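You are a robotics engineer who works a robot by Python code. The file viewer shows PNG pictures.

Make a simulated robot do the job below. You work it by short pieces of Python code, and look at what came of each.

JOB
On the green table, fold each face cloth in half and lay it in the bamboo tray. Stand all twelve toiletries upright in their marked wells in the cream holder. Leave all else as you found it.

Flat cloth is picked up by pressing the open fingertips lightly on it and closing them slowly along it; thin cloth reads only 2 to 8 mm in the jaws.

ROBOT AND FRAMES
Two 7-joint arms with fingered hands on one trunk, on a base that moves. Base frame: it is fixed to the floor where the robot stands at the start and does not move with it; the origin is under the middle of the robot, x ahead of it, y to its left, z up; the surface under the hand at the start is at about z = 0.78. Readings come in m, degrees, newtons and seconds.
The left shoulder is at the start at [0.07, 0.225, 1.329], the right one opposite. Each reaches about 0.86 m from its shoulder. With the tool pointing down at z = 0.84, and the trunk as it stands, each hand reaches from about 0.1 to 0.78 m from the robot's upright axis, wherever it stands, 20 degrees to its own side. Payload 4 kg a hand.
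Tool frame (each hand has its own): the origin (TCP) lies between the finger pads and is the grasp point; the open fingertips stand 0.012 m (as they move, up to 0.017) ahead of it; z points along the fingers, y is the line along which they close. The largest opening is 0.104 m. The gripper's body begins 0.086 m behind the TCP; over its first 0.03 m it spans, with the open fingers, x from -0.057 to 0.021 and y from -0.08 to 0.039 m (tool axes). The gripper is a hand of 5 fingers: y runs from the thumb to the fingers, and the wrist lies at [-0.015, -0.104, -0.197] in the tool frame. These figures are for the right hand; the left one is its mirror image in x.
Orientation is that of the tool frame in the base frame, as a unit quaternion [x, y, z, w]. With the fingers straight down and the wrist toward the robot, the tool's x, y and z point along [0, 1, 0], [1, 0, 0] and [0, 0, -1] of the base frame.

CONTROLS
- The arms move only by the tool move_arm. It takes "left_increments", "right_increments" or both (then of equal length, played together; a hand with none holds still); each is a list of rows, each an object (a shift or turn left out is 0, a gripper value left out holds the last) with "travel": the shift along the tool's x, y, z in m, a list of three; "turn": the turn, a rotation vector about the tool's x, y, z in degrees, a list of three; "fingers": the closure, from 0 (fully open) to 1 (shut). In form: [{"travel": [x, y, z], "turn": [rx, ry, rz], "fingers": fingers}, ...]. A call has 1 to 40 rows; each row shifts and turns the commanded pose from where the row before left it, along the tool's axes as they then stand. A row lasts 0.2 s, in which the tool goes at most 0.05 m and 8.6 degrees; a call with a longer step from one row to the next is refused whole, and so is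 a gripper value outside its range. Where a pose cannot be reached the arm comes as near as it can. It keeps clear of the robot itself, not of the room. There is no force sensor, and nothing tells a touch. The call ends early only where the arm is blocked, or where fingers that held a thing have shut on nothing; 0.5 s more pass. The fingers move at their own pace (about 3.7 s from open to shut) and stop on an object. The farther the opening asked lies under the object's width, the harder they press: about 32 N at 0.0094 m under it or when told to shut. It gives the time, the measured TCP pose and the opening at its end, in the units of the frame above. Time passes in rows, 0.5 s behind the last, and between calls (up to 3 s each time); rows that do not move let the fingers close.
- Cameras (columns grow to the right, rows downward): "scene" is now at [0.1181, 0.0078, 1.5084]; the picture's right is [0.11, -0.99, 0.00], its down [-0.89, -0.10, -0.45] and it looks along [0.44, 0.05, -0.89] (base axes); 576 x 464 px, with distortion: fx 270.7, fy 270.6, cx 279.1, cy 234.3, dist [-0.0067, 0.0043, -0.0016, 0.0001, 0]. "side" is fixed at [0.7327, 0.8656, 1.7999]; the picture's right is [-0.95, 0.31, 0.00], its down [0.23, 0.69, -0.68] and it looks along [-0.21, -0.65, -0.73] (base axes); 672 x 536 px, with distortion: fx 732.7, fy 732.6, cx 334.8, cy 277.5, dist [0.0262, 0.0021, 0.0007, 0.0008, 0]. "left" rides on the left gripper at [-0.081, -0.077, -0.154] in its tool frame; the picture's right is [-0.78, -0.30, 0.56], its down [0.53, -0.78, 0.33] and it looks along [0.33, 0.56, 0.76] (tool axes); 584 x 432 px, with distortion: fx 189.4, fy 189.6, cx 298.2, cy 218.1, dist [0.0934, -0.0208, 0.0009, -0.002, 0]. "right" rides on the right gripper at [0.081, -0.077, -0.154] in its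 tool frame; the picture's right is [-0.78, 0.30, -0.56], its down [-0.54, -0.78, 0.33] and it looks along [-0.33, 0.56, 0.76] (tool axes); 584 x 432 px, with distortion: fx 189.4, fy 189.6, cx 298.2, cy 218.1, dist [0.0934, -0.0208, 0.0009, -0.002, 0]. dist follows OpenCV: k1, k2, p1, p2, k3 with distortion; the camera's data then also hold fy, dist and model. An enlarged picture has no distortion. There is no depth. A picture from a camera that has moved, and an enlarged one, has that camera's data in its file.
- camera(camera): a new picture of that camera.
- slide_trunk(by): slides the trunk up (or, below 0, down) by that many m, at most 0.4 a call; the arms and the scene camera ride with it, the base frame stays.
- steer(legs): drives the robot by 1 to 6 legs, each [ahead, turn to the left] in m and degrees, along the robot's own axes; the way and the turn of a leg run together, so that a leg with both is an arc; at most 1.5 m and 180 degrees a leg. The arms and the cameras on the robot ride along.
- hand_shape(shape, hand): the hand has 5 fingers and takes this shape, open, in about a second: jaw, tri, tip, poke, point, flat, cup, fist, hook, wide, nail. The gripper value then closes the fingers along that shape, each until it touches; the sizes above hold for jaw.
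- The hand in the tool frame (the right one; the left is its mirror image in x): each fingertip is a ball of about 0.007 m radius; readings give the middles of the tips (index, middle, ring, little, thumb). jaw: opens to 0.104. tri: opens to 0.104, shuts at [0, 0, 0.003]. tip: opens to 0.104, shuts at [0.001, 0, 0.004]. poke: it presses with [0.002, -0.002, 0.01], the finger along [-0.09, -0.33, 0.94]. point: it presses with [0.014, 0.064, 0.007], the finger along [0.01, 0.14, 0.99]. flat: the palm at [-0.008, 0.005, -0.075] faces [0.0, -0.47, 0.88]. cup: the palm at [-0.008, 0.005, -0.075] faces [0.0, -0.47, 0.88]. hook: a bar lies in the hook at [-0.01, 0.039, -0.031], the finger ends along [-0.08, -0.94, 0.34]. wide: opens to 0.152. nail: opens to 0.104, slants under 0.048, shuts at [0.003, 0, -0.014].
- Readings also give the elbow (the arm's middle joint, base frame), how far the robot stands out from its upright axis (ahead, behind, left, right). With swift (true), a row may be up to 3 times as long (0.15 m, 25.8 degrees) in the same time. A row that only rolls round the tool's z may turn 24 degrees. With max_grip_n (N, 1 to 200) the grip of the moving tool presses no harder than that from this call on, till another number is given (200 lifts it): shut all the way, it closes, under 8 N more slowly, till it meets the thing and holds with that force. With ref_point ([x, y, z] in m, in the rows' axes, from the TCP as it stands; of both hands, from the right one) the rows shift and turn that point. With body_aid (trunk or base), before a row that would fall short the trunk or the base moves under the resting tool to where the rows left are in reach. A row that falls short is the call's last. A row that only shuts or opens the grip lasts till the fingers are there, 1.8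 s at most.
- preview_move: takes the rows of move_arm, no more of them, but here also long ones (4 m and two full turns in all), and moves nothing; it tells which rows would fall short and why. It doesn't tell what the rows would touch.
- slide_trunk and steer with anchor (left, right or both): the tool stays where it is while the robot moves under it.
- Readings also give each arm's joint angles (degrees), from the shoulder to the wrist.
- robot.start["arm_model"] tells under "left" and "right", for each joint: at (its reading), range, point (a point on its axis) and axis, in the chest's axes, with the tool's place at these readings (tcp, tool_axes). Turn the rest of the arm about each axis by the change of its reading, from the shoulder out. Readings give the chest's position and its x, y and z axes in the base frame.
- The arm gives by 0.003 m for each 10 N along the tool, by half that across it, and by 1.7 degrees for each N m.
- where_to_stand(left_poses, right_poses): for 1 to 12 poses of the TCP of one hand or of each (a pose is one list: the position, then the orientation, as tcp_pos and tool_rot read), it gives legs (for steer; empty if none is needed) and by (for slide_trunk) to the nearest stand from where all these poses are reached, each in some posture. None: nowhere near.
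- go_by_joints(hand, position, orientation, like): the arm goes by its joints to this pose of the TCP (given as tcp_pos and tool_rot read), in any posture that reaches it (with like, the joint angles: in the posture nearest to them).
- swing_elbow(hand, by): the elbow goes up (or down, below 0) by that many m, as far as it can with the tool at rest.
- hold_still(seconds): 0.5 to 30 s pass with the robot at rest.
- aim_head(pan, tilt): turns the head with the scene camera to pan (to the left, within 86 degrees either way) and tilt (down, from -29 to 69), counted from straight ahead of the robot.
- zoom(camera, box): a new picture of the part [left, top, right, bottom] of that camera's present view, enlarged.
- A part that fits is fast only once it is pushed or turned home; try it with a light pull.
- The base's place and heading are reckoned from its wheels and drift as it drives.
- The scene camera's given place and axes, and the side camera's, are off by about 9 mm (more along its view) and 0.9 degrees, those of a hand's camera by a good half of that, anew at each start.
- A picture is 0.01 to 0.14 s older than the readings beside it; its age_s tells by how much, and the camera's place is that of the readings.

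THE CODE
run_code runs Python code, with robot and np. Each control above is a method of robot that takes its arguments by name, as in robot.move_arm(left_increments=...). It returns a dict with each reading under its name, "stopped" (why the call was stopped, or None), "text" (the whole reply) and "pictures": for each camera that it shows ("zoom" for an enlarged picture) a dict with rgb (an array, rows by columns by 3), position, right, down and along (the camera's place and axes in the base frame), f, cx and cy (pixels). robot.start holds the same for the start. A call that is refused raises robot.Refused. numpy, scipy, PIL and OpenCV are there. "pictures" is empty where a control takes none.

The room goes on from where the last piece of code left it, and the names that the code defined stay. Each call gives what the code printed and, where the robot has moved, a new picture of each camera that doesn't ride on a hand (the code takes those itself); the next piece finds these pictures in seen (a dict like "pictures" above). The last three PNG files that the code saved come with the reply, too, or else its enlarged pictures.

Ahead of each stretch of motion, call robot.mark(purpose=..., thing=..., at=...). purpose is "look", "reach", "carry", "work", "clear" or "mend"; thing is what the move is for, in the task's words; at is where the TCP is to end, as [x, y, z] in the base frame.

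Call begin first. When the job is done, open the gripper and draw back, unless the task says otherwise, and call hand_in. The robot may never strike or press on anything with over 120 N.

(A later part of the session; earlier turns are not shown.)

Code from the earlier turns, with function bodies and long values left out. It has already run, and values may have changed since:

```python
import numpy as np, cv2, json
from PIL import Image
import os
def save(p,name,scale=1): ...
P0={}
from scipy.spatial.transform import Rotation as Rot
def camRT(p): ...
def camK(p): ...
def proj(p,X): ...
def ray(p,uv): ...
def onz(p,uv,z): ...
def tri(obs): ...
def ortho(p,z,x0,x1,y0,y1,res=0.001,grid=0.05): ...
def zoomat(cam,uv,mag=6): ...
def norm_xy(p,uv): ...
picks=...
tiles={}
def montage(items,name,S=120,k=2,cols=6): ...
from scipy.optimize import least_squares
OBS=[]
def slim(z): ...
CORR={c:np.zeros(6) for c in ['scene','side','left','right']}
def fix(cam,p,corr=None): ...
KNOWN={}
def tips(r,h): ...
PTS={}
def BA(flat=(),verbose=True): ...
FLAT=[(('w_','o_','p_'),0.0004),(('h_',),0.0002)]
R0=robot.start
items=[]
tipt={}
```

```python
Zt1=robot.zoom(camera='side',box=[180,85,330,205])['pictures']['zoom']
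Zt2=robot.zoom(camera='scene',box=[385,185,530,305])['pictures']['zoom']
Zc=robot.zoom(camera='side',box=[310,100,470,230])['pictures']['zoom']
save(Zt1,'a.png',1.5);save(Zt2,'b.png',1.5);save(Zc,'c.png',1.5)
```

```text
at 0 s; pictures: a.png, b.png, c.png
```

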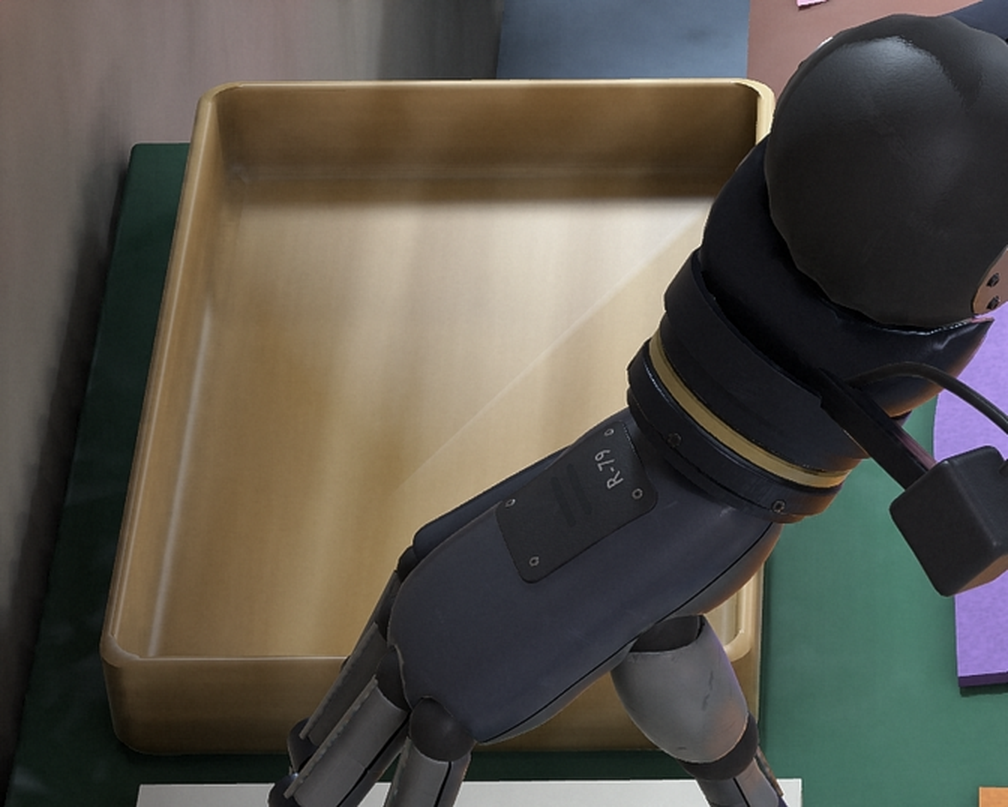

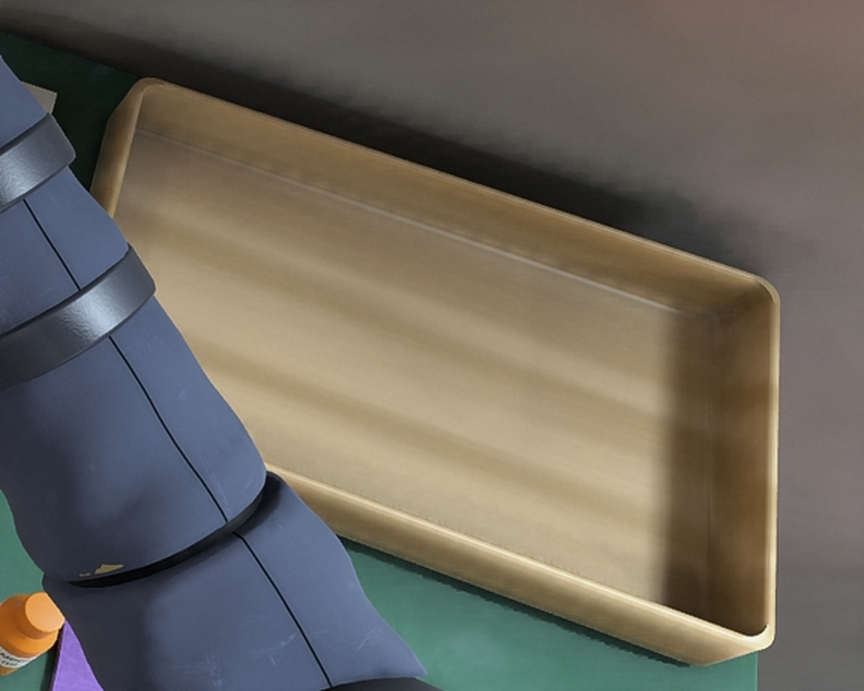

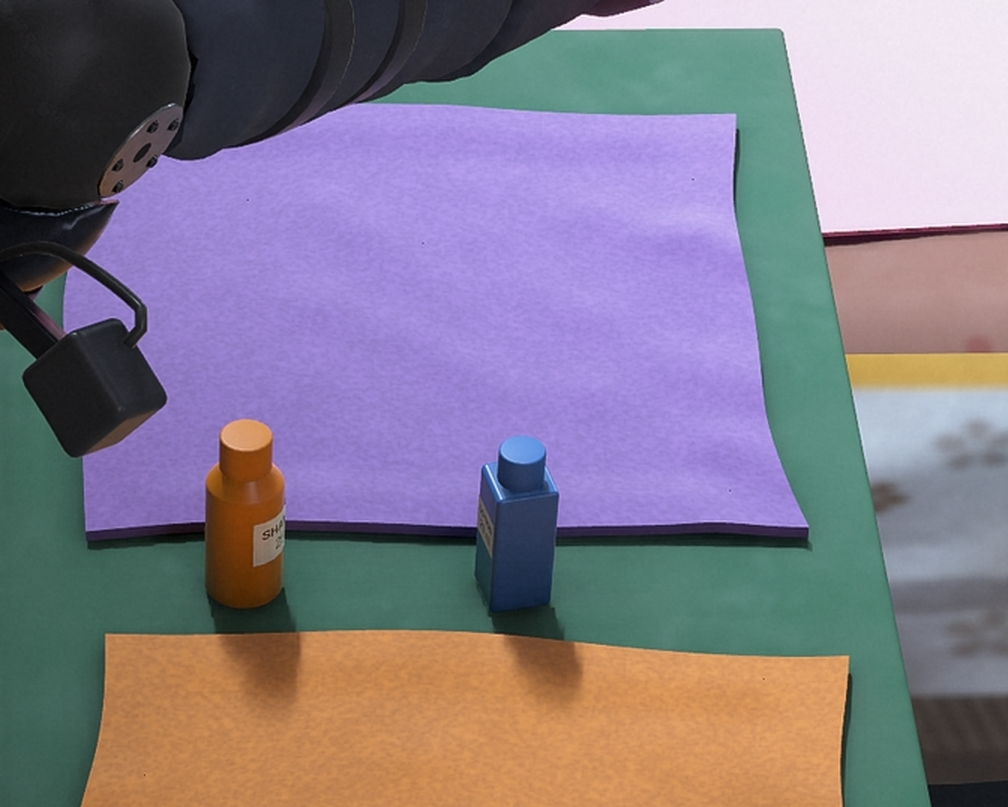

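```python
a=fix('side',Zt1);b=fix('scene',Zt2)
# table frame
ev=(PTS['h_nl']-PTS['h_nr']);ev[2]=0;ev/=np.linalg.norm(ev)
TH=np.arctan2(-ev[0],ev[1]);print(np.degrees(TH))
RT=Rot.from_euler('z',TH).as_matrix()
toT=lambda X:np.array(X)@RT
fromT=lambda X:np.array(X)@RT.T
for n,(pa,pb) in dict(fr=((203,84),(779,282)),fl=((96,664),(142,72)),nr=((776,78),(774,652))).items():
    X,e=tri([(a,np.array(pa)/1.5),(b,np.array(pb)/1.5)]);print(n,np.round(toT(X),4),np.round(e,4))
ZC=0.7923
CL={}
for (cam,n),(z,c) in tiles.items():
    if n[:2] in('w_','o_','p_') and (cam,n)!=('side','o_nl'):
        CL.setdefault(n,[]).append(toT(onz(fix(cam,z),c,ZC)[0]))
for n in sorted(CL): print(n,np.round(np.mean(CL[n],0),4),len(CL[n]))
for n in ['h_nl','h_fl','h_nr']: print(n,np.round(toT(PTS[n]),4))
def orthoT(p,z,u0,u1,v0,v1,res=0.001,grid=0.05):
    q=dict(p)
    for k in('position','right','down','along'): q[k]=toT(p[k])
    return ortho(q,z,u0,u1,v0,v1,res,grid)
Image.fromarray(orthoT(fix('side',P0['side']),0.7923,0.1,0.8,-0.55,0.65,grid=0.05)).save('a.png')
print(toT(onz(a,np.array([[300,752],[600,750],[133,144]])/1.5,0.788)))
print(toT(onz(b,np.array([[697,665],[400,562],[757,670]])/1.5,0.788)))
```

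```text
-17.47425794693815
fr [ 0.7087 -0.4629  0.8269] [0.0001 0.0001]
fl [ 0.7101 -0.1453  0.8254] [0.0003 0.0003]
nr [ 0.5067 -0.461   0.8292] [0.0009 0.0009]
o_fl [0.4503 0.1242 0.7923] 4
o_fr [ 0.4372 -0.1216  0.7923] 2
o_nl [0.2    0.1409 0.7923] 1
o_nr [ 0.1876 -0.1062  0.7923] 2
p_fl [ 0.4437 -0.1751  0.7923] 1
p_fr [ 0.4445 -0.4235  0.7923] 1
p_nl [ 0.1934 -0.1734  0.7923] 2
p_nr [ 0.1936 -0.4198  0.7923] 1
w_fl [0.4419 0.4407 0.7923] 3
w_fr [0.4458 0.1935 0.7923] 4
w_nl [0.1914 0.4392 0.7923] 3
w_nr [0.1958 0.1912 0.7923] 2
h_nl [0.4919 0.1568 0.8053]
h_fl [0.6951 0.1567 0.8053]
h_nr [ 0.4919 -0.1113  0.8053]
[[ 0.65108373 -0.14621438  0.788     ]
 [ 0.55655319 -0.14571413  0.788     ]
 [ 0.74093326 -0.48430643  0.788     ]]
[[ 0.51046286 -0.45896248  0.788     ]
 [ 0.50704785 -0.32398161  0.788     ]
 [ 0.51900171 -0.48519375  0.788     ]]
at 0 s; pictures: a.png
```

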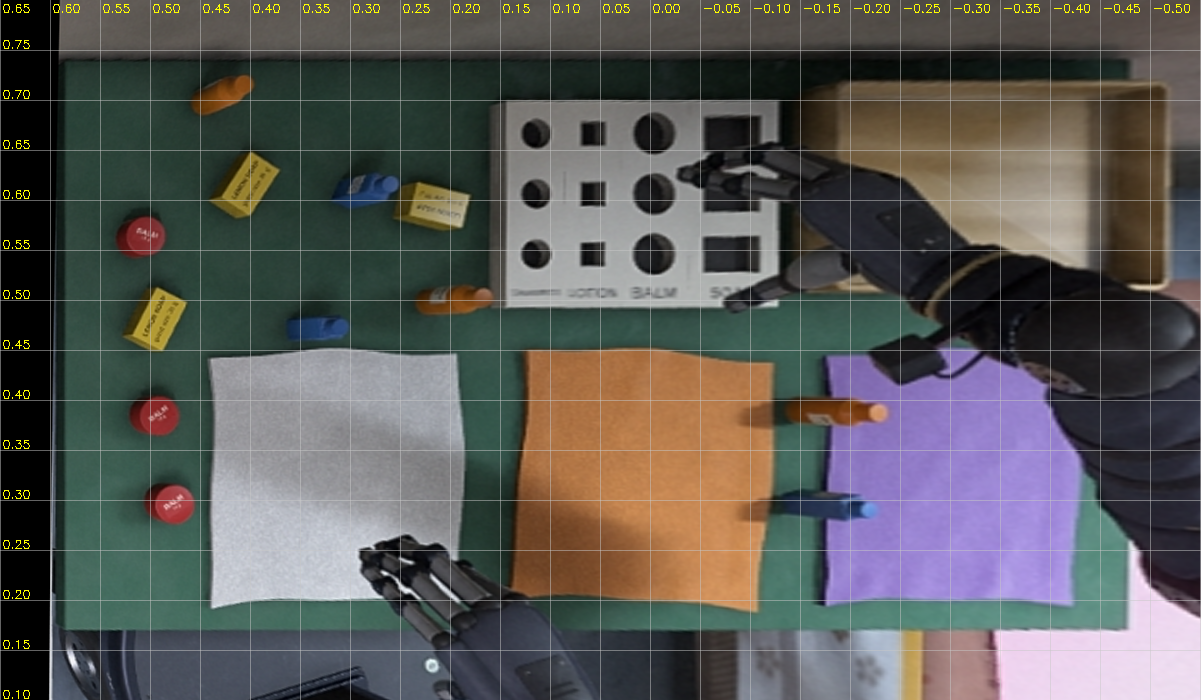

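```python
RD=Rot.from_matrix(np.array([[0,1,0],[1,0,0],[0,0,-1.]]).T)
def ori(h,yaw=0,roll=0,pitch=0):
    # yaw in table frame (ccw), roll>0 leans hand outward, pitch>0 brings wrist up/forward
    s=1 if h=='right' else -1
    return Rot.from_euler('z',np.degrees(TH)+yaw,degrees=True)*Rot.from_euler('y',pitch,degrees=True)*Rot.from_euler('x',s*roll,degrees=True)*RD
def pose(h,u,v,z,yaw=0,roll=0,pitch=0): return (fromT([u,v,z]),ori(h,yaw,roll,pitch))
def cur(r,h): return (np.array(r[h+'_tcp_pos']),Rot.from_quat(r[h+'_tool_rot']))
def rows_from(p0,ps,fs=None):
    out=[];p,R=p0
    for i,(q,S) in enumerate(ps):
        d={'travel':[float(x) for x in R.inv().apply(q-p)],'turn':[float(x) for x in (R.inv()*S).as_rotvec(degrees=True)]}
        if fs is not None and fs[i] is not None: d['fingers']=float(np.clip(fs[i],0,1))
        out.append(d);p,R=q,S
    return out
def plist(p): return [float(x) for x in p[0]]+[float(x) for x in p[1].as_quat()]
print(toT(ori('right',0,10,0).apply([0.081,-0.077,-0.154])),toT(ori('left',0,10,0).apply([-0.081,-0.077,-0.154])),toT(ori('right',0,0,10).apply([0,0,-1])))
def pair(u,vl,vr,z,yaw=5,roll=8,pitch=0): return pose('left',u,vl,z,-yaw,roll,pitch),pose('right',u,vr,z,yaw,roll,pitch)
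sets={'white':[pair(0.319,0.316+0.088,0.316-0.088,z) for z in(0.8,0.96)],
'orange':[pair(0.319,0.009+0.105,0.009-0.065,z) for z in(0.8,0.96)],
'purple':[pair(0.319,-0.298+0.07,-0.298-0.1,z) for z in(0.8,0.96)],
'tray':[pair(0.54,-0.304+0.088,-0.304-0.088,0.93),pair(0.66,-0.304+0.088,-0.304-0.088,0.81)]}
for combo in (['white'],['orange'],['purple'],['tray'],['white','tray'],['orange','tray'],['purple','tray'],['white','orange','purple','tray']):
    L=[plist(p[0]) for c in combo for p in sets[c]];Rr=[plist(p[1]) for c in combo for p in sets[c]]
    r=robot.where_to_stand(left_poses=L,right_poses=Rr);print(combo,r['text'])
```

```text
[-0.077       0.05302761  0.1657259 ] [-0.077      -0.05302761  0.1657259 ] [ 1.73648178e-01 -4.15201371e-17  9.84807753e-01]
['white'] legs: []
by: 0.0
['orange'] legs: []
by: 0.1
['purple'] legs: [[0.0, 56.3], [-0.2704, 0.0], [0.0, -56.3]]
by: 0.0
['tray'] legs: [[0.0, -63.4], [0.1677, 0.0], [0.0, 63.4]]
by: -0.3
['white', 'tray'] legs: None
by: None
['orange', 'tray'] legs: [[0.0, -45.0], [0.2121, 0.0], [0.0, 30.0]]
by: 0.1
['purple', 'tray'] legs: [[0.0, 63.4], [-0.1677, 0.0], [0.0, -93.4]]
by: -0.4
['white', 'orange', 'purple', 'tray'] legs: None
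by: None
at 0 s; pictures: scene, side
```

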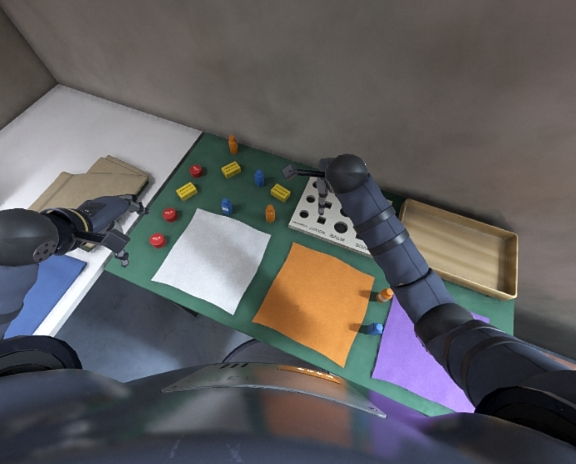

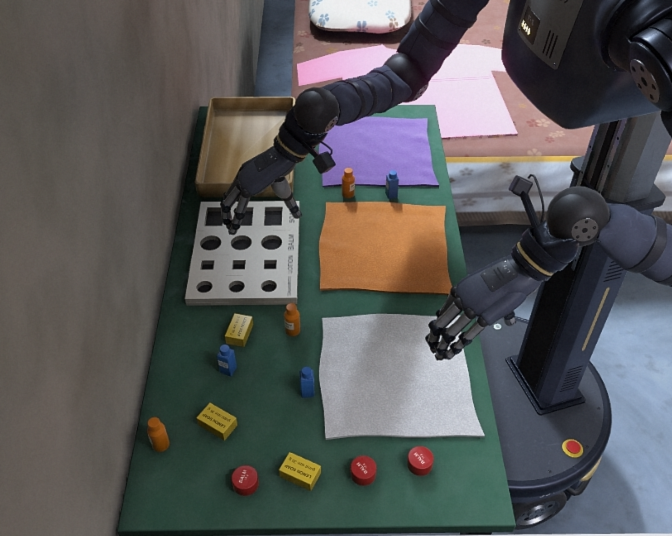

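```python
LAST=robot.start
def emu(p,head=0,dz=0,dx=0,dy=0):
    Q=Rot.from_euler('z',-head,degrees=True)
    return (Q.apply(p[0]-np.array([dx,dy,dz])),Q*p[1])
def prev(L=None,Rr=None,**kw):
    a={}
    if L: a['left_increments']=rows_from(cur(LAST,'left'),[emu(p,**kw) for p in L])
    if Rr: a['right_increments']=rows_from(cur(LAST,'right'),[emu(p,**kw) for p in Rr])
    return robot.preview_move(**a)
s=sets['white'][::-1]
r=prev([p[0] for p in s],[p[1] for p in s]);print(r)
for head in(-30,-45,-60):
  for c in ['orange','purple','tray']:
    s=sets[c][::-1] if c!='tray' else sets[c]
    r=prev([p[0] for p in s],[p[1] for p in s],head=head,dz=-0.05);print(head,c,r['text'])
```

```text
{'stopped': None, 'text': 'every row is in reach\nleft fingertips at the last pose, as now bent (base frame): [[0.477, 0.261, 0.798], [0.484, 0.277, 0.795], [0.492, 0.292, 0.796], [0.496, 0.31, 0.813], [0.371, 0.312, 0.798]]\nright fingertips at the last pose, as now bent (base frame): [[0.431, 0.115, 0.798], [0.428, 0.099, 0.794], [0.424, 0.082, 0.796], [0.419, 0.065, 0.813], [0.315, 0.134, 0.798]]', 'every row is in reach': '', 'left fingertips at the last pose, as now bent (base frame)': [[0.477, 0.261, 0.798], [0.484, 0.277, 0.795], [0.492, 0.292, 0.796], [0.496, 0.31, 0.813], [0.371, 0.312, 0.798]], 'right fingertips at the last pose, as now bent (base frame)': [[0.431, 0.115, 0.798], [0.428, 0.099, 0.794], [0.424, 0.082, 0.796], [0.419, 0.065, 0.813], [0.315, 0.134, 0.798]], 'pictures': {}}
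-30 orange left hand would fall short: row 1, 2 (row 1: joint 4 at its end (1 is at the shoulder); short by 0.145 m and 11.0 degrees; another posture of the arm reaches the last pose; with body_aid the robot looks for a place from which the rows are in reach)
left fingertips at the last pose, as now bent (base frame): [[0.345, 0.182, 0.848], [0.344, 0.198, 0.845], [0.343, 0.216, 0.846], [0.337, 0.233, 0.863], [0.228, 0.172, 0.848]]
right fingertips at the last pose, as now bent (base frame): [[0.377, 0.038, 0.848], [0.383, 0.022, 0.844], [0.388, 0.005, 0.846], [0.391, -0.012, 0.863], [0.267, -0.003, 0.848]]
-30 purple left hand would fall short: row 1, 2 (row 1: joint 4 at its end (1 is at the shoulder); short by 0.464 m and 11.0 degrees; another posture of the arm reaches the last pose; with body_aid the robot looks for a place from which the rows are in reach)
left fingertips at the last pose, as now bent (base frame): [[0.419, -0.152, 0.848], [0.418, -0.135, 0.845], [0.417, -0.118, 0.846], [0.412, -0.101, 0.863], [0.303, -0.161, 0.848]]
right fingertips at the last pose, as now bent (base frame): [[0.451, -0.296, 0.848], [0.457, -0.312, 0.845], [0.463, -0.328, 0.846], [0.466, -0.346, 0.863], [0.342, -0.337, 0.848]]
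-30 tray every row is in reach
left fingertips at the last pose, as now bent (base frame): [[0.75, -0.066, 0.858], [0.748, -0.05, 0.855], [0.747, -0.032, 0.856], [0.742, -0.015, 0.873], [0.633, -0.076, 0.858]]
right fingertips at the last pose, as now bent (base frame): [[0.783, -0.216, 0.858], [0.789, -0.232, 0.855], [0.794, -0.248, 0.857], [0.797, -0.266, 0.873], [0.673, -0.257, 0.858]]
-45 orange left hand would fall short: row 1, 2 (row 1: joint 4 at its end (1 is at the shoulder); short by 0.134 m and 23.0 degrees; another posture of the arm reaches the last pose; with body_aid the robot looks for a place from which the rows are in reach)
left fingertips at the last pose, as now bent (base frame): [[0.286, 0.265, 0.848], [0.281, 0.281, 0.845], [0.275, 0.297, 0.846], [0.265, 0.312, 0.863], [0.176, 0.225, 0.848]]
right fingertips at the last pose, as now bent (base frame): [[0.354, 0.134, 0.848], [0.364, 0.12, 0.844], [0.373, 0.106, 0.846], [0.381, 0.09, 0.863], [0.259, 0.066, 0.848]]
-45 purple left hand would fall short: row 1, 2 (row 1: joint 4 at its end (1 is at the shoulder); short by 0.368 m and 24.0 degrees; another posture of the arm reaches the last pose; with body_aid the robot looks for a place from which the rows are in reach)
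left fingertips at the last pose, as now bent (base frame): [[0.444, -0.038, 0.848], [0.439, -0.023, 0.845], [0.433, -0.006, 0.846], [0.424, 0.009, 0.863], [0.334, -0.078, 0.848]]
right fingertips at the last pose, as now bent (base frame): [[0.512, -0.169, 0.848], [0.522, -0.183, 0.845], [0.532, -0.197, 0.846], [0.539, -0.213, 0.863], [0.417, -0.237, 0.848]]
-45 tray right hand would fall short: row 2 (row 2: the arm is stretched; short by 0.06 m and 0.0 degrees; the last pose is in reach with the trunk moved by -0.2 m; with body_aid the robot looks for a place from which the rows are in reach)
left fingertips at the last pose, as now bent (base frame): [[0.741, 0.13, 0.858], [0.736, 0.146, 0.855], [0.73, 0.162, 0.856], [0.72, 0.177, 0.873], [0.631, 0.091, 0.858]]
right fingertips at the last pose, as now bent (base frame): [[0.812, -0.006, 0.858], [0.822, -0.02, 0.855], [0.831, -0.034, 0.857], [0.839, -0.05, 0.873], [0.717, -0.074, 0.858]]
-60 orange left hand would fall short: row 1, 2 (row 1: joint 4 at its end (1 is at the shoulder); short by 0.189 m and 39.0 degrees; another posture of the arm reaches the last pose; with body_aid the robot looks for a place from which the rows are in reach)
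left fingertips at the last pose, as now bent (base frame): [[0.208, 0.33, 0.848], [0.198, 0.344, 0.845], [0.189, 0.358, 0.846], [0.176, 0.37, 0.863], [0.111, 0.263, 0.848]]
right fingertips at the last pose, as now bent (base frame): [[0.307, 0.221, 0.848], [0.32, 0.21, 0.844], [0.333, 0.199, 0.846], [0.345, 0.185, 0.863], [0.233, 0.131, 0.848]]
-60 purple left hand would fall short: row 1, 2 (row 1: joint 4 at its end (1 is at the shoulder); short by 0.266 m and 38.0 degrees; another posture of the arm reaches the last pose; with body_aid the robot looks for a place from which the rows are in reach)
left fingertips at the last pose, as now bent (base frame): [[0.439, 0.078, 0.848], [0.43, 0.092, 0.845], [0.42, 0.106, 0.846], [0.407, 0.118, 0.863], [0.343, 0.011, 0.848]]
right fingertips at the last pose, as now bent (base frame): [[0.539, -0.031, 0.848], [0.552, -0.041, 0.845], [0.564, -0.053, 0.846], [0.576, -0.066, 0.863], [0.464, -0.121, 0.848]]
-60 tray right hand would fall short: row 2 (row 2: the arm is stretched; short by 0.128 m and 0.0 degrees; no clear posture reaches the last pose from here; it does with the base 0.2 m ahead and 0.0 to the left; with body_aid the robot looks for a place from which the rows are in reach)
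left fingertips at the last pose, as now bent (base frame): [[0.682, 0.317, 0.858], [0.673, 0.331, 0.855], [0.663, 0.345, 0.856], [0.65, 0.357, 0.873], [0.586, 0.251, 0.858]]
right fingertips at the last pose, as now bent (base frame): [[0.786, 0.204, 0.858], [0.799, 0.194, 0.855], [0.811, 0.182, 0.856], [0.823, 0.169, 0.873], [0.711, 0.114, 0.858]]
at 0 s; pictures: scene, side
```

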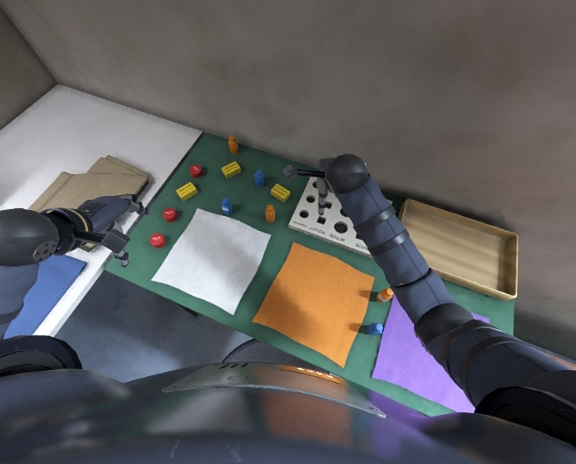

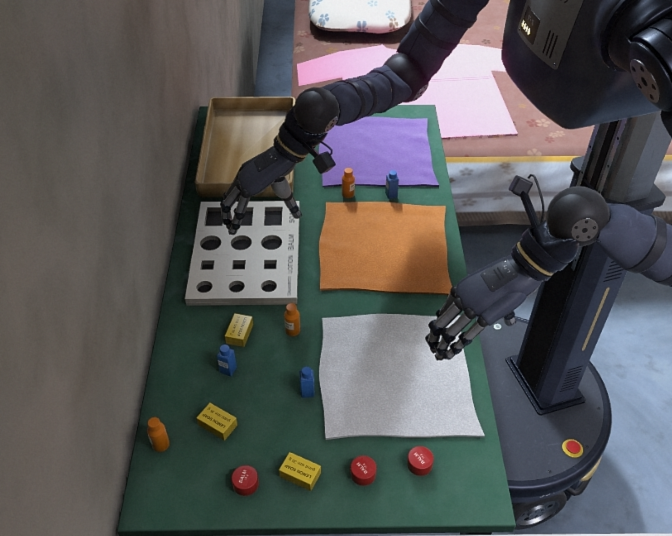

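```python
import re
def short(r): return r['text'].split('\nleft fingertips')[0].split('\nright fingertips')[0].replace('with body_aid the robot looks for a place from which the rows are in reach','')
def prev2(seq,**kw):
    n=[(np.array([0.52,0.2,0.93]),RD),(np.array([0.52,-0.1,0.93]),RD)]
    L=[n[0]]+[emu(p[0],**kw) for p in seq];Rr=[n[1]]+[emu(p[1],**kw) for p in seq]
    return short(robot.preview_move(left_increments=rows_from(cur(LAST,'left'),L),right_increments=rows_from(cur(LAST,'right'),Rr)))
def seq_for(vc,dl,dr,ztop):
    tc=-0.304-(dl-dr)/2
    return [pair(0.42,vc+dl,vc-dr,0.9),pair(0.319,vc+dl,vc-dr,0.86),pair(0.319,vc+dl,vc-dr,0.80),pair(0.33,vc+dl,vc-dr,0.91),pair(0.42,vc+dl,vc-dr,ztop),pair(0.46,tc+dl,tc-dr,ztop),pair(0.55,tc+dl,tc-dr,0.91),pair(0.655,tc+dl,tc-dr,0.815),pair(0.66,tc+dl,tc-dr,0.89)]
for head in(-20,-27,-34):
  for dz in(0.05,0,-0.06):
    print(head,dz,'O',prev2(seq_for(0.009,0.105,0.065,0.99),head=head,dz=dz))
    print(head,dz,'P',prev2(seq_for(-0.298,0.07,0.1,0.93),head=head,dz=dz))
```

```text
-20 0.05 O left hand would fall short: row 9, 10 (row 9: the arm would meet the robot's body; short by 0.136 m and 0.0 degrees; the last pose is in reach with the trunk moved by -0.2 m; )
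right hand would fall short: row 9 (row 9: the arm is stretched; short by 0.013 m and 0.0 degrees; another posture of the arm reaches the last pose; )
-20 0.05 P left hand would fall short: row 2, 3, 4, 5, 9, 10 (row 2: the arm would meet the robot's body; short by 0.034 m and 1.0 degrees; the last pose is in reach with the trunk moved by -0.2 m; )
right hand would fall short: row 9 (row 9: the arm is stretched; short by 0.013 m and 0.0 degrees; another posture of the arm reaches the last pose; )
-20 0 O left hand would fall short: row 9, 10 (row 9: the arm would meet the robot's body; short by 0.102 m and 0.0 degrees; the last pose is in reach with the trunk moved by -0.15 m; )
-20 0 P left hand would fall short: row 2, 4, 9, 10 (row 2: the arm would meet the robot's body; short by 0.019 m and 0.0 degrees; the last pose is in reach with the trunk moved by -0.15 m; )
-20 -0.06 O left hand would fall short: row 5, 6, 9, 10 (row 5: joint 4 at its end (1 is at the shoulder); short by 0.01 m and 0.0 degrees; the last pose is in reach with the trunk moved by -0.1 m; )
-20 -0.06 P left hand would fall short: row 9, 10 (row 9: the arm would meet the robot's body; short by 0.064 m and 0.0 degrees; the last pose is in reach with the trunk moved by -0.1 m; )
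-27 0.05 O left hand would fall short: row 9, 10 (row 9: the arm would meet the robot's body; short by 0.075 m and 0.0 degrees; the last pose is in reach with the trunk moved by -0.1 m; )
right hand would fall short: row 9, 10 (row 9: the arm is stretched; short by 0.034 m and 0.0 degrees; another posture of the arm reaches the last pose; )
-27 0.05 P left hand would fall short: row 4, 9, 10 (row 4: the arm would meet the robot's body; short by 0.02 m and 0.0 degrees; the last pose is in reach with the trunk moved by -0.1 m; )
right hand would fall short: row 9, 10 (row 9: the arm is stretched; short by 0.034 m and 0.0 degrees; another posture of the arm reaches the last pose; )
-27 0 O left hand would fall short: row 9, 10 (row 9: the arm would meet the robot's body; short by 0.041 m and 0.0 degrees; the last pose is in reach with the trunk moved by -0.05 m; )
right hand would fall short: row 9 (row 9: the arm is stretched; short by 0.006 m and 0.0 degrees; another posture of the arm reaches the last pose; )
-27 0 P left hand would fall short: row 9, 10 (row 9: the arm would meet the robot's body; short by 0.041 m and 0.0 degrees; the last pose is in reach with the trunk moved by -0.05 m; )
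right hand would fall short: row 9 (row 9: the arm is stretched; short by 0.006 m and 0.0 degrees; another posture of the arm reaches the last pose; )
-27 -0.06 O left hand would fall short: row 5, 6, 7, 9 (row 5: joint 4 at its end (1 is at the shoulder); short by 0.034 m and 0.0 degrees; another posture of the arm reaches the last pose; )
-27 -0.06 P left hand would fall short: row 9 (row 9: the arm would meet the robot's body; short by 0.006 m and 0.0 degrees; another posture of the arm reaches the last pose; )
-34 0.05 O left hand would fall short: row 9, 10 (row 9: the arm is stretched; short by 0.035 m and 0.0 degrees; another posture of the arm reaches the last pose; )
right hand would fall short: row 9, 10 (row 9: the arm is stretched; short by 0.058 m and 0.0 degrees; the last pose is in reach with the trunk moved by -0.05 m; )
-34 0.05 P left hand would fall short: row 9, 10 (row 9: the arm is stretched; short by 0.035 m and 0.0 degrees; another posture of the arm reaches the last pose; )
right hand would fall short: row 9, 10 (row 9: the arm is stretched; short by 0.058 m and 0.0 degrees; the last pose is in reach with the trunk moved by -0.05 m; )
-34 0 O left hand would fall short: row 9 (row 9: the arm is stretched; short by 0.003 m and 0.0 degrees; another posture of the arm reaches the last pose; )
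right hand would fall short: row 9, 10 (row 9: the arm is stretched; short by 0.031 m and 0.0 degrees; another posture of the arm reaches the last pose; )
-34 0 P left hand would fall short: row 9 (row 9: the arm is stretched; short by 0.003 m and 0.0 degrees; another posture of the arm reaches the last pose; )
right hand would fall short: row 9, 10 (row 9: the arm is stretched; short by 0.031 m and 0.0 degrees; another posture of the arm reaches the last pose; )
-34 -0.06 O left hand would fall short: row 3, 5, 6, 7 (row 3: joint 4 at its end (1 is at the shoulder); short by 0.012 m and 0.0 degrees; another posture of the arm reaches the last pose; )
-34 -0.06 P every row is in reach
at 0 s; pictures: scene, side
```

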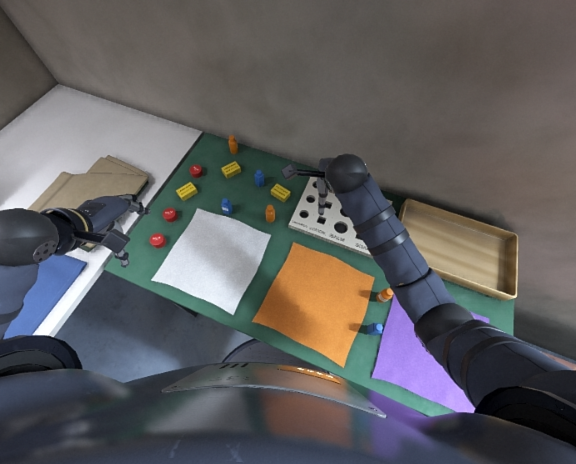

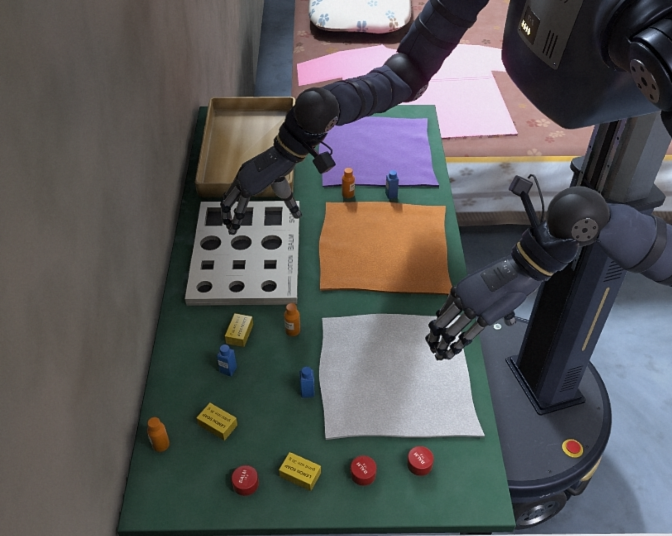

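```python
items=[]
TK=[('scene','left',4),('scene','left',0),('scene','right',4),('side','left',4),('side','left',0),('side','left',1),('side','right',4),('side','right',0),('left','left',0),('left','left',4),('right','right',0),('right','right',4)]
TZ={}
for cam,h,i in TK:
    X=tips(R0,h)[i];z=tipt[cam,h,'t' if i==4 else 'f'];zc=fix(cam,z)
    c=proj(zc,X)[0]; rad=0.007*z['f']/np.dot(X-zc['position'],zc['along'])
    k=80/rad
    A=np.array([[k,0,180-k*c[0]],[0,k,180-k*c[1]]])
    t=cv2.warpAffine(z['rgb'].astype(np.uint8),A,(360,360),flags=cv2.INTER_CUBIC)
    t=(255*(t/255.)**0.6).astype(np.uint8)
    cv2.circle(t,(180,180),80,(0,255,0),1,cv2.LINE_AA);cv2.putText(t,f'{cam} {h} {i}',(3,14),0,0.5,(255,255,0),1)
    items.append(t);TZ[cam,h,i]=(z,c,k)
Image.fromarray(np.vstack([np.hstack(items[j:j+4]) for j in(0,4,8)])).save('a.png')
```

```text
at 0 s; pictures: a.png
```

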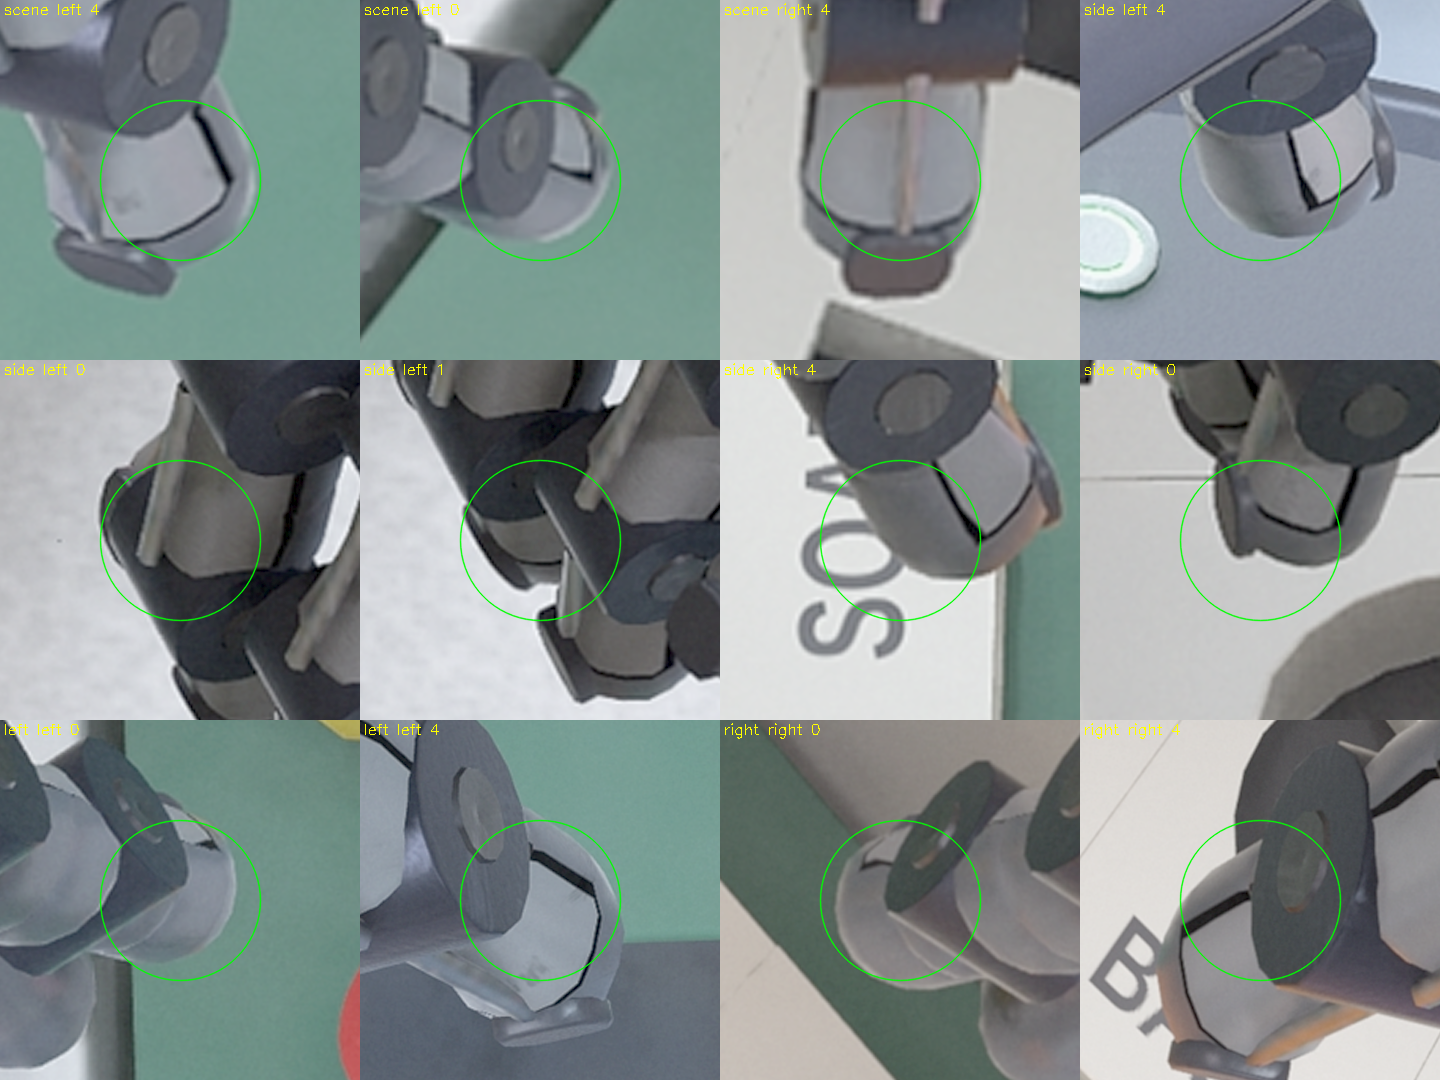

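```python
off={('scene','left',4):(-13,-3),('scene','left',0):(-10,-17),('scene','right',4):(-8,-3),('side','left',4):(27,-31),('side','right',4):(58,-50),('side','right',0):(52,-53),('left','left',0):(-23,-15),('right','right',0):(15,10),('left','left',4):(0,10),('right','right',4):(-5,60)}
for (cam,h,i),o in off.items():
    z,c,k=TZ[cam,h,i];n=f'tip0{h}{i}';KNOWN[n]=tips(R0,h)[i]
    OBS.append((cam,slim(z),n,c+np.array(o)/k,0.2 if(cam==h and i==4) else 0.35))
s=BA(FLAT)
for n in PTS: print(n,np.round(toT(PTS[n]),4))
```

```text
scene [ 4.9 -7.2  6.3] [-0.23 -1.26 -0.51]
side [ 0.4 -0.7 -8.1] [-0.02 -0.1   0.  ]
left [2.  1.5 1.1] [-0.27  0.01 -0.25]
right [-2.  -1.3  7.9] [-0.38  0.6   0.39]
rms mm 0.4507197457433939 [('side', 'tip0left4', np.float64(1.0)), ('side', 'tip0right4', np.float64(1.0)), ('left', 'tip0left4', np.float64(1.1))]
w_fl [0.4444 0.443  0.7861]
w_fr [0.4495 0.194  0.7853]
w_nl [0.1922 0.4405 0.7858]
o_fl [0.4537 0.1247 0.7865]
o_fr [ 0.4416 -0.1233  0.7857]
o_nr [ 0.19   -0.1083  0.786 ]
p_nl [ 0.196 -0.176  0.786]
h_nl [0.4958 0.1573 0.799 ]
h_fl [0.7007 0.1578 0.7989]
h_nr [ 0.4966 -0.1125  0.7989]
w_nr [0.1974 0.1911 0.7858]
at 0 s; pictures: none, as the robot has not moved
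```

```python
CMD={h:cur(LAST,h) for h in('left','right')}; FING={'left':0.,'right':0.}
LOG=[]
def dense(p0,f0,wps,rad,M=60):
    P=[p0]+[w[0] for w in wps]; F=[f0]
    for w in wps: F.append(F[-1] if w[1] is None else w[1])
    K=len(P)-1;out=[]
    def lin(i,t):
        a,b=P[i],P[i+1]
        return (a[0]+(b[0]-a[0])*t, a[1]*Rot.from_rotvec((a[1].inv()*b[1]).as_rotvec()*t), F[i]+(F[i+1]-F[i])*t)
    def mix(a,b,t): return (a[0]+(b[0]-a[0])*t,a[1]*Rot.from_rotvec((a[1].inv()*b[1]).as_rotvec()*t),a[2]+(b[2]-a[2])*t)
    for i in range(K):
        a=rad[i][1] if i>0 else 0; b=rad[i+1][0] if i<K-1 else 0
        for t in np.linspace(a,1-b,M//2): out.append(lin(i,t))
        if i<K-1:
            A=lin(i,1-b);B=lin(i,1);C=lin(i+1,rad[i+1][1])
            for t in np.linspace(0,1,M//2): out.append(mix(mix(A,B,t),mix(B,C,t),t))
    return out
def plan(W,v=0.042,w=7.5,fr=0.055,blend=0.04,ease=(1,1),start=None):
    # W: {hand:[(pose,fingers),...]}
    hs=list(W);K=len(W[hs[0]]);st=start or {h:(CMD[h],FING[h]) for h in hs}
    seg=[max(np.linalg.norm(W[h][i][0][0]-(st[h][0] if i==0 else W[h][i-1][0])[0]) for h in hs)+1e-6 for i in range(K)]
    bl=blend if hasattr(blend,'__len__') else [blend]*(K-1)
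    rad=[(0,0)]+[(min(0.5,bl[i]/seg[i]),min(0.5,bl[i]/seg[i+1])) for i in range(K-1)]+[(0,0)]
    D={h:dense(st[h][0],st[h][1],W[h],rad) for h in hs};n=len(D[hs[0]])
    vs=v if hasattr(v,'__len__') else [v]*K
    vv=[]
    for i in range(K):
        vv+=[vs[i]]*30
        if i<K-1: vv+=list(np.linspace(vs[i],vs[i+1],30))
    c=[0]
    for j in range(1,n):
        c.append(c[-1]+1e-9+max(max(np.linalg.norm(D[h][j][0]-D[h][j-1][0])/vv[j],np.degrees((D[h][j-1][1].inv()*D[h][j][1]).magnitude())/w,abs(D[h][j][2]-D[h][j-1][2])/fr) for h in hs))
    T=c[-1];N=max(1,int(np.ceil(T+0.5*(ease[0]+ease[1]))))
    wt=np.ones(N)
    if N>2:
        if ease[0]: wt[0]=0.5
        if ease[1]: wt[-1]=0.5
    s=np.cumsum(wt)/wt.sum()*T;out={}
    for h in hs:
        ps=[];fs=[]
        for x in s:
            jj=np.interp(x,c,np.arange(n));j=min(int(jj),n-2);t=jj-j;a,b=D[h][j],D[h][j+1]
            ps.append((a[0]+(b[0]-a[0])*t,a[1]*Rot.from_rotvec((a[1].inv()*b[1]).as_rotvec()*t)));fs.append(a[2]+(b[2]-a[2])*t)
        out[h]=(ps,fs)
    return out
def check(pl):
    N=len(next(iter(pl.values()))[0]);idx=list(range(N)) if N<=40 else list(np.linspace(0,N-1,40).round().astype(int))
    return short(robot.preview_move(**{h+'_increments':rows_from(CMD[h],[pl[h][0][i] for i in idx]) for h in pl}))
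def report(r,hs=('left','right')):
    for h in hs:
        p,R=cur(r,h)
        print(h,'T',np.round(toT(p),4),'err mm',np.round(toT(p-CMD[h][0])*1000,1),'deg %.2f'%np.degrees((R.inv()*CMD[h][1]).magnitude()),'w',r[h+'_gripper_width'],'f %.2f'%FING[h])
    if r['stopped']: print('STOPPED',r['stopped'])
def run(pl,quiet=False,**kw):
    global LAST
    N=len(next(iter(pl.values()))[0])
    for a in range(0,N,40):
        args={}
        for h,(ps,fs) in pl.items():
            ff=[None if abs(f-(FING[h] if i==0 else fs[a+i-1]))<1e-6 else f for i,f in enumerate(fs[a:a+40])]
            args[h+'_increments']=rows_from(CMD[h],ps[a:a+40],ff)
        r=robot.move_arm(**args,**kw);LAST=r;LOG.append({k:v for k,v in r.items() if k!='pictures'})
        for h,(ps,fs) in pl.items(): CMD[h]=ps[a:a+40][-1];FING[h]=fs[a:a+40][-1]
        if r['stopped']:
            report(r,pl);print(r['text'])
            for h in pl: CMD[h]=cur(r,h)
            raise RuntimeError('stopped')
    if not quiet: report(r,pl)
    return r
def go(W,kw={},**k):
    pl=plan(W,**k);c=check(pl)
    if not c.startswith('every row'): raise RuntimeError(c)
    return run(pl,**kw)
def both(seq): return {'left':[(p[0],f) for p,f in seq],'right':[(p[1],f) for p,f in seq]}
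PW=lambda z,u=0.323:pair(u,0.317+0.091,0.317-0.091,z,yaw=5,roll=6)
W={'left':[(pose('left',0.30,0.42,0.93,0,4),0.25),(PW(0.84)[0],0.4)],'right':[(pose('right',0.37,0.21,0.93,7,4),0.25),(PW(0.84)[1],0.4)]}
pl=plan(W,blend=0.06);print(len(pl['left'][0]),check(pl))
if check(pl).startswith('every'):
    robot.mark(purpose='reach',thing='white face cloth',at=list(PW(0.80)[0][0]))
    r=run(pl);print(r['text'])
```

```text
9 every row is in reach
left T [0.323  0.408  0.8396] err mm [-0.   0.  -0.4] deg 0.33 w 0.0568 f 0.40
right T [0.323  0.2254 0.839 ] err mm [ 0.  -0.6 -1. ] deg 0.23 w 0.0584 f 0.40
time: 2.3
left_tcp_pos: [0.4306, 0.2922, 0.8396]
left_tool_rot: [0.83, 0.556, -0.041, 0.028]
left_gripper_width: 0.0568
left_shape: jaw
left_fingertips: [[-0.0062, 0.0349, 0.004], [0.0111, 0.0371, 0.0034], [0.0268, 0.0394, 0.0002], [0.042, 0.0413, -0.0118], [-0.0003, -0.0337, 0.0032]]
left_joint angles: [-9.7, 39.5, -8.5, 103.5, 48.4, -49.9, -10.1]
left_elbow: [0.046, 0.433, 1.073]
right_tcp_pos: [0.3758, 0.118, 0.839]
right_tool_rot: [0.779, 0.625, 0.04, -0.031]
right_gripper_width: 0.0584
right_shape: jaw
right_fingertips: [[0.006, 0.037, 0.0034], [-0.0107, 0.0387, 0.0039], [-0.0271, 0.0392, 0.0001], [-0.0429, 0.0413, -0.0114], [0.0004, -0.0346, 0.0031]]
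right_joint angles: [21.8, -1.6, -77.4, 88.8, -16.3, -89.9, 91.2]
right_elbow: [0.196, -0.196, 1.025]
left joints allow a turn about the tool's z of: [180.0, -110.0]
right joints allow a turn about the tool's z of: [10.0, -110.0]
trunk travel left (down, up): [-0.824, 0.116]
robot x, y, heading: [-0.0041, -0.0019, 0.2]
stands out: [0.5, 0.27, 0.51, 0.31]
chest position: [0.0001, 0.0001, 1.3293]
chest axes: [[1.0, 0.0, 0.0], [0.0, 1.0, 0.0], [0.0, 0.0, 1.0]]
head pan, tilt: [6.4, 63.4]
at 2 s; pictures: scene, side
```

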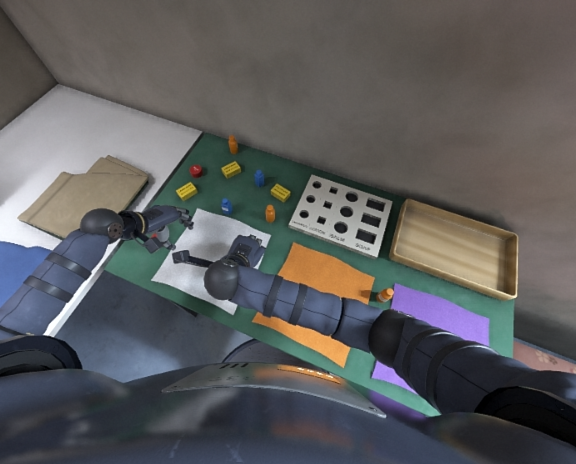

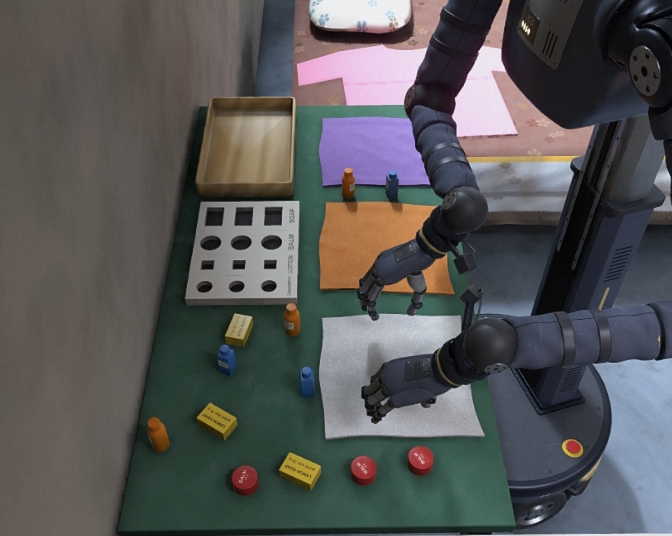

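```python
def snap(cams=('left','right')):
    return {c:robot.camera(camera=c)['pictures'][c] for c in cams}
SZ={'scene':(576,464),'side':(672,536),'left':(584,432),'right':(584,432)}
def corner_tiles(S,pts,win=9,fx=None,mag=6):
    out=[];fx=fx or fix
    for cam,p in S.items():
        for n,X in pts.items():
            uv=proj(fx(cam,p),X)[0]
            if not(8<uv[0]<SZ[cam][0]-8 and 8<uv[1]<SZ[cam][1]-8): continue
            z=zoomat(cam,uv,mag);c=proj(fx(cam,z),X)[0]
            if not(15<c[0]<z['rgb'].shape[1]-15 and 15<c[1]<z['rgb'].shape[0]-15): continue
            g=cv2.cvtColor(z['rgb'].astype(np.uint8),cv2.COLOR_RGB2GRAY)
            c2=cv2.cornerSubPix(g,np.array([[c]],np.float32),(win,win),(-1,-1),(3,40,0.01))[0,0].astype(float)
            out.append([cam,n,z,c2,c])
    return out
def show_tiles(T,name='a.png',cols=6):
    montage([(f'{i} {t[0]} {t[1]} {np.linalg.norm(t[3]-t[4]):.0f}',t[2]['rgb'],t[3]) for i,t in enumerate(T)],name,S=80,k=3,cols=cols)
S1=snap(('left','right','scene','side'))
for (cam,n),(z,c) in tiles.items():
    if n not in PTS and n[:2] in('o_','p_') and (cam,n)!=('side','o_nl'): PTS[n]=onz(fix(cam,z),c,0.786)[0]
PTS['h_fr']=onz(fix('side',tiles['side','h_fr'][0]),tiles['side','h_fr'][1],0.799)[0]
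T1=corner_tiles({c:S1[c] for c in('left','right')},PTS,win=12)+corner_tiles({'scene':S1['scene']},{n:PTS[n] for n in('h_fl','h_fr','h_nr','p_fl')})+corner_tiles({'side':S1['side']},{n:PTS[n] for n in('o_nl',)})
show_tiles(T1);save(S1['left'],'l.png',1.6);save(S1['right'],'r.png',1.6)
```

```text
at 2 s; pictures: a.png, l.png, r.png
```

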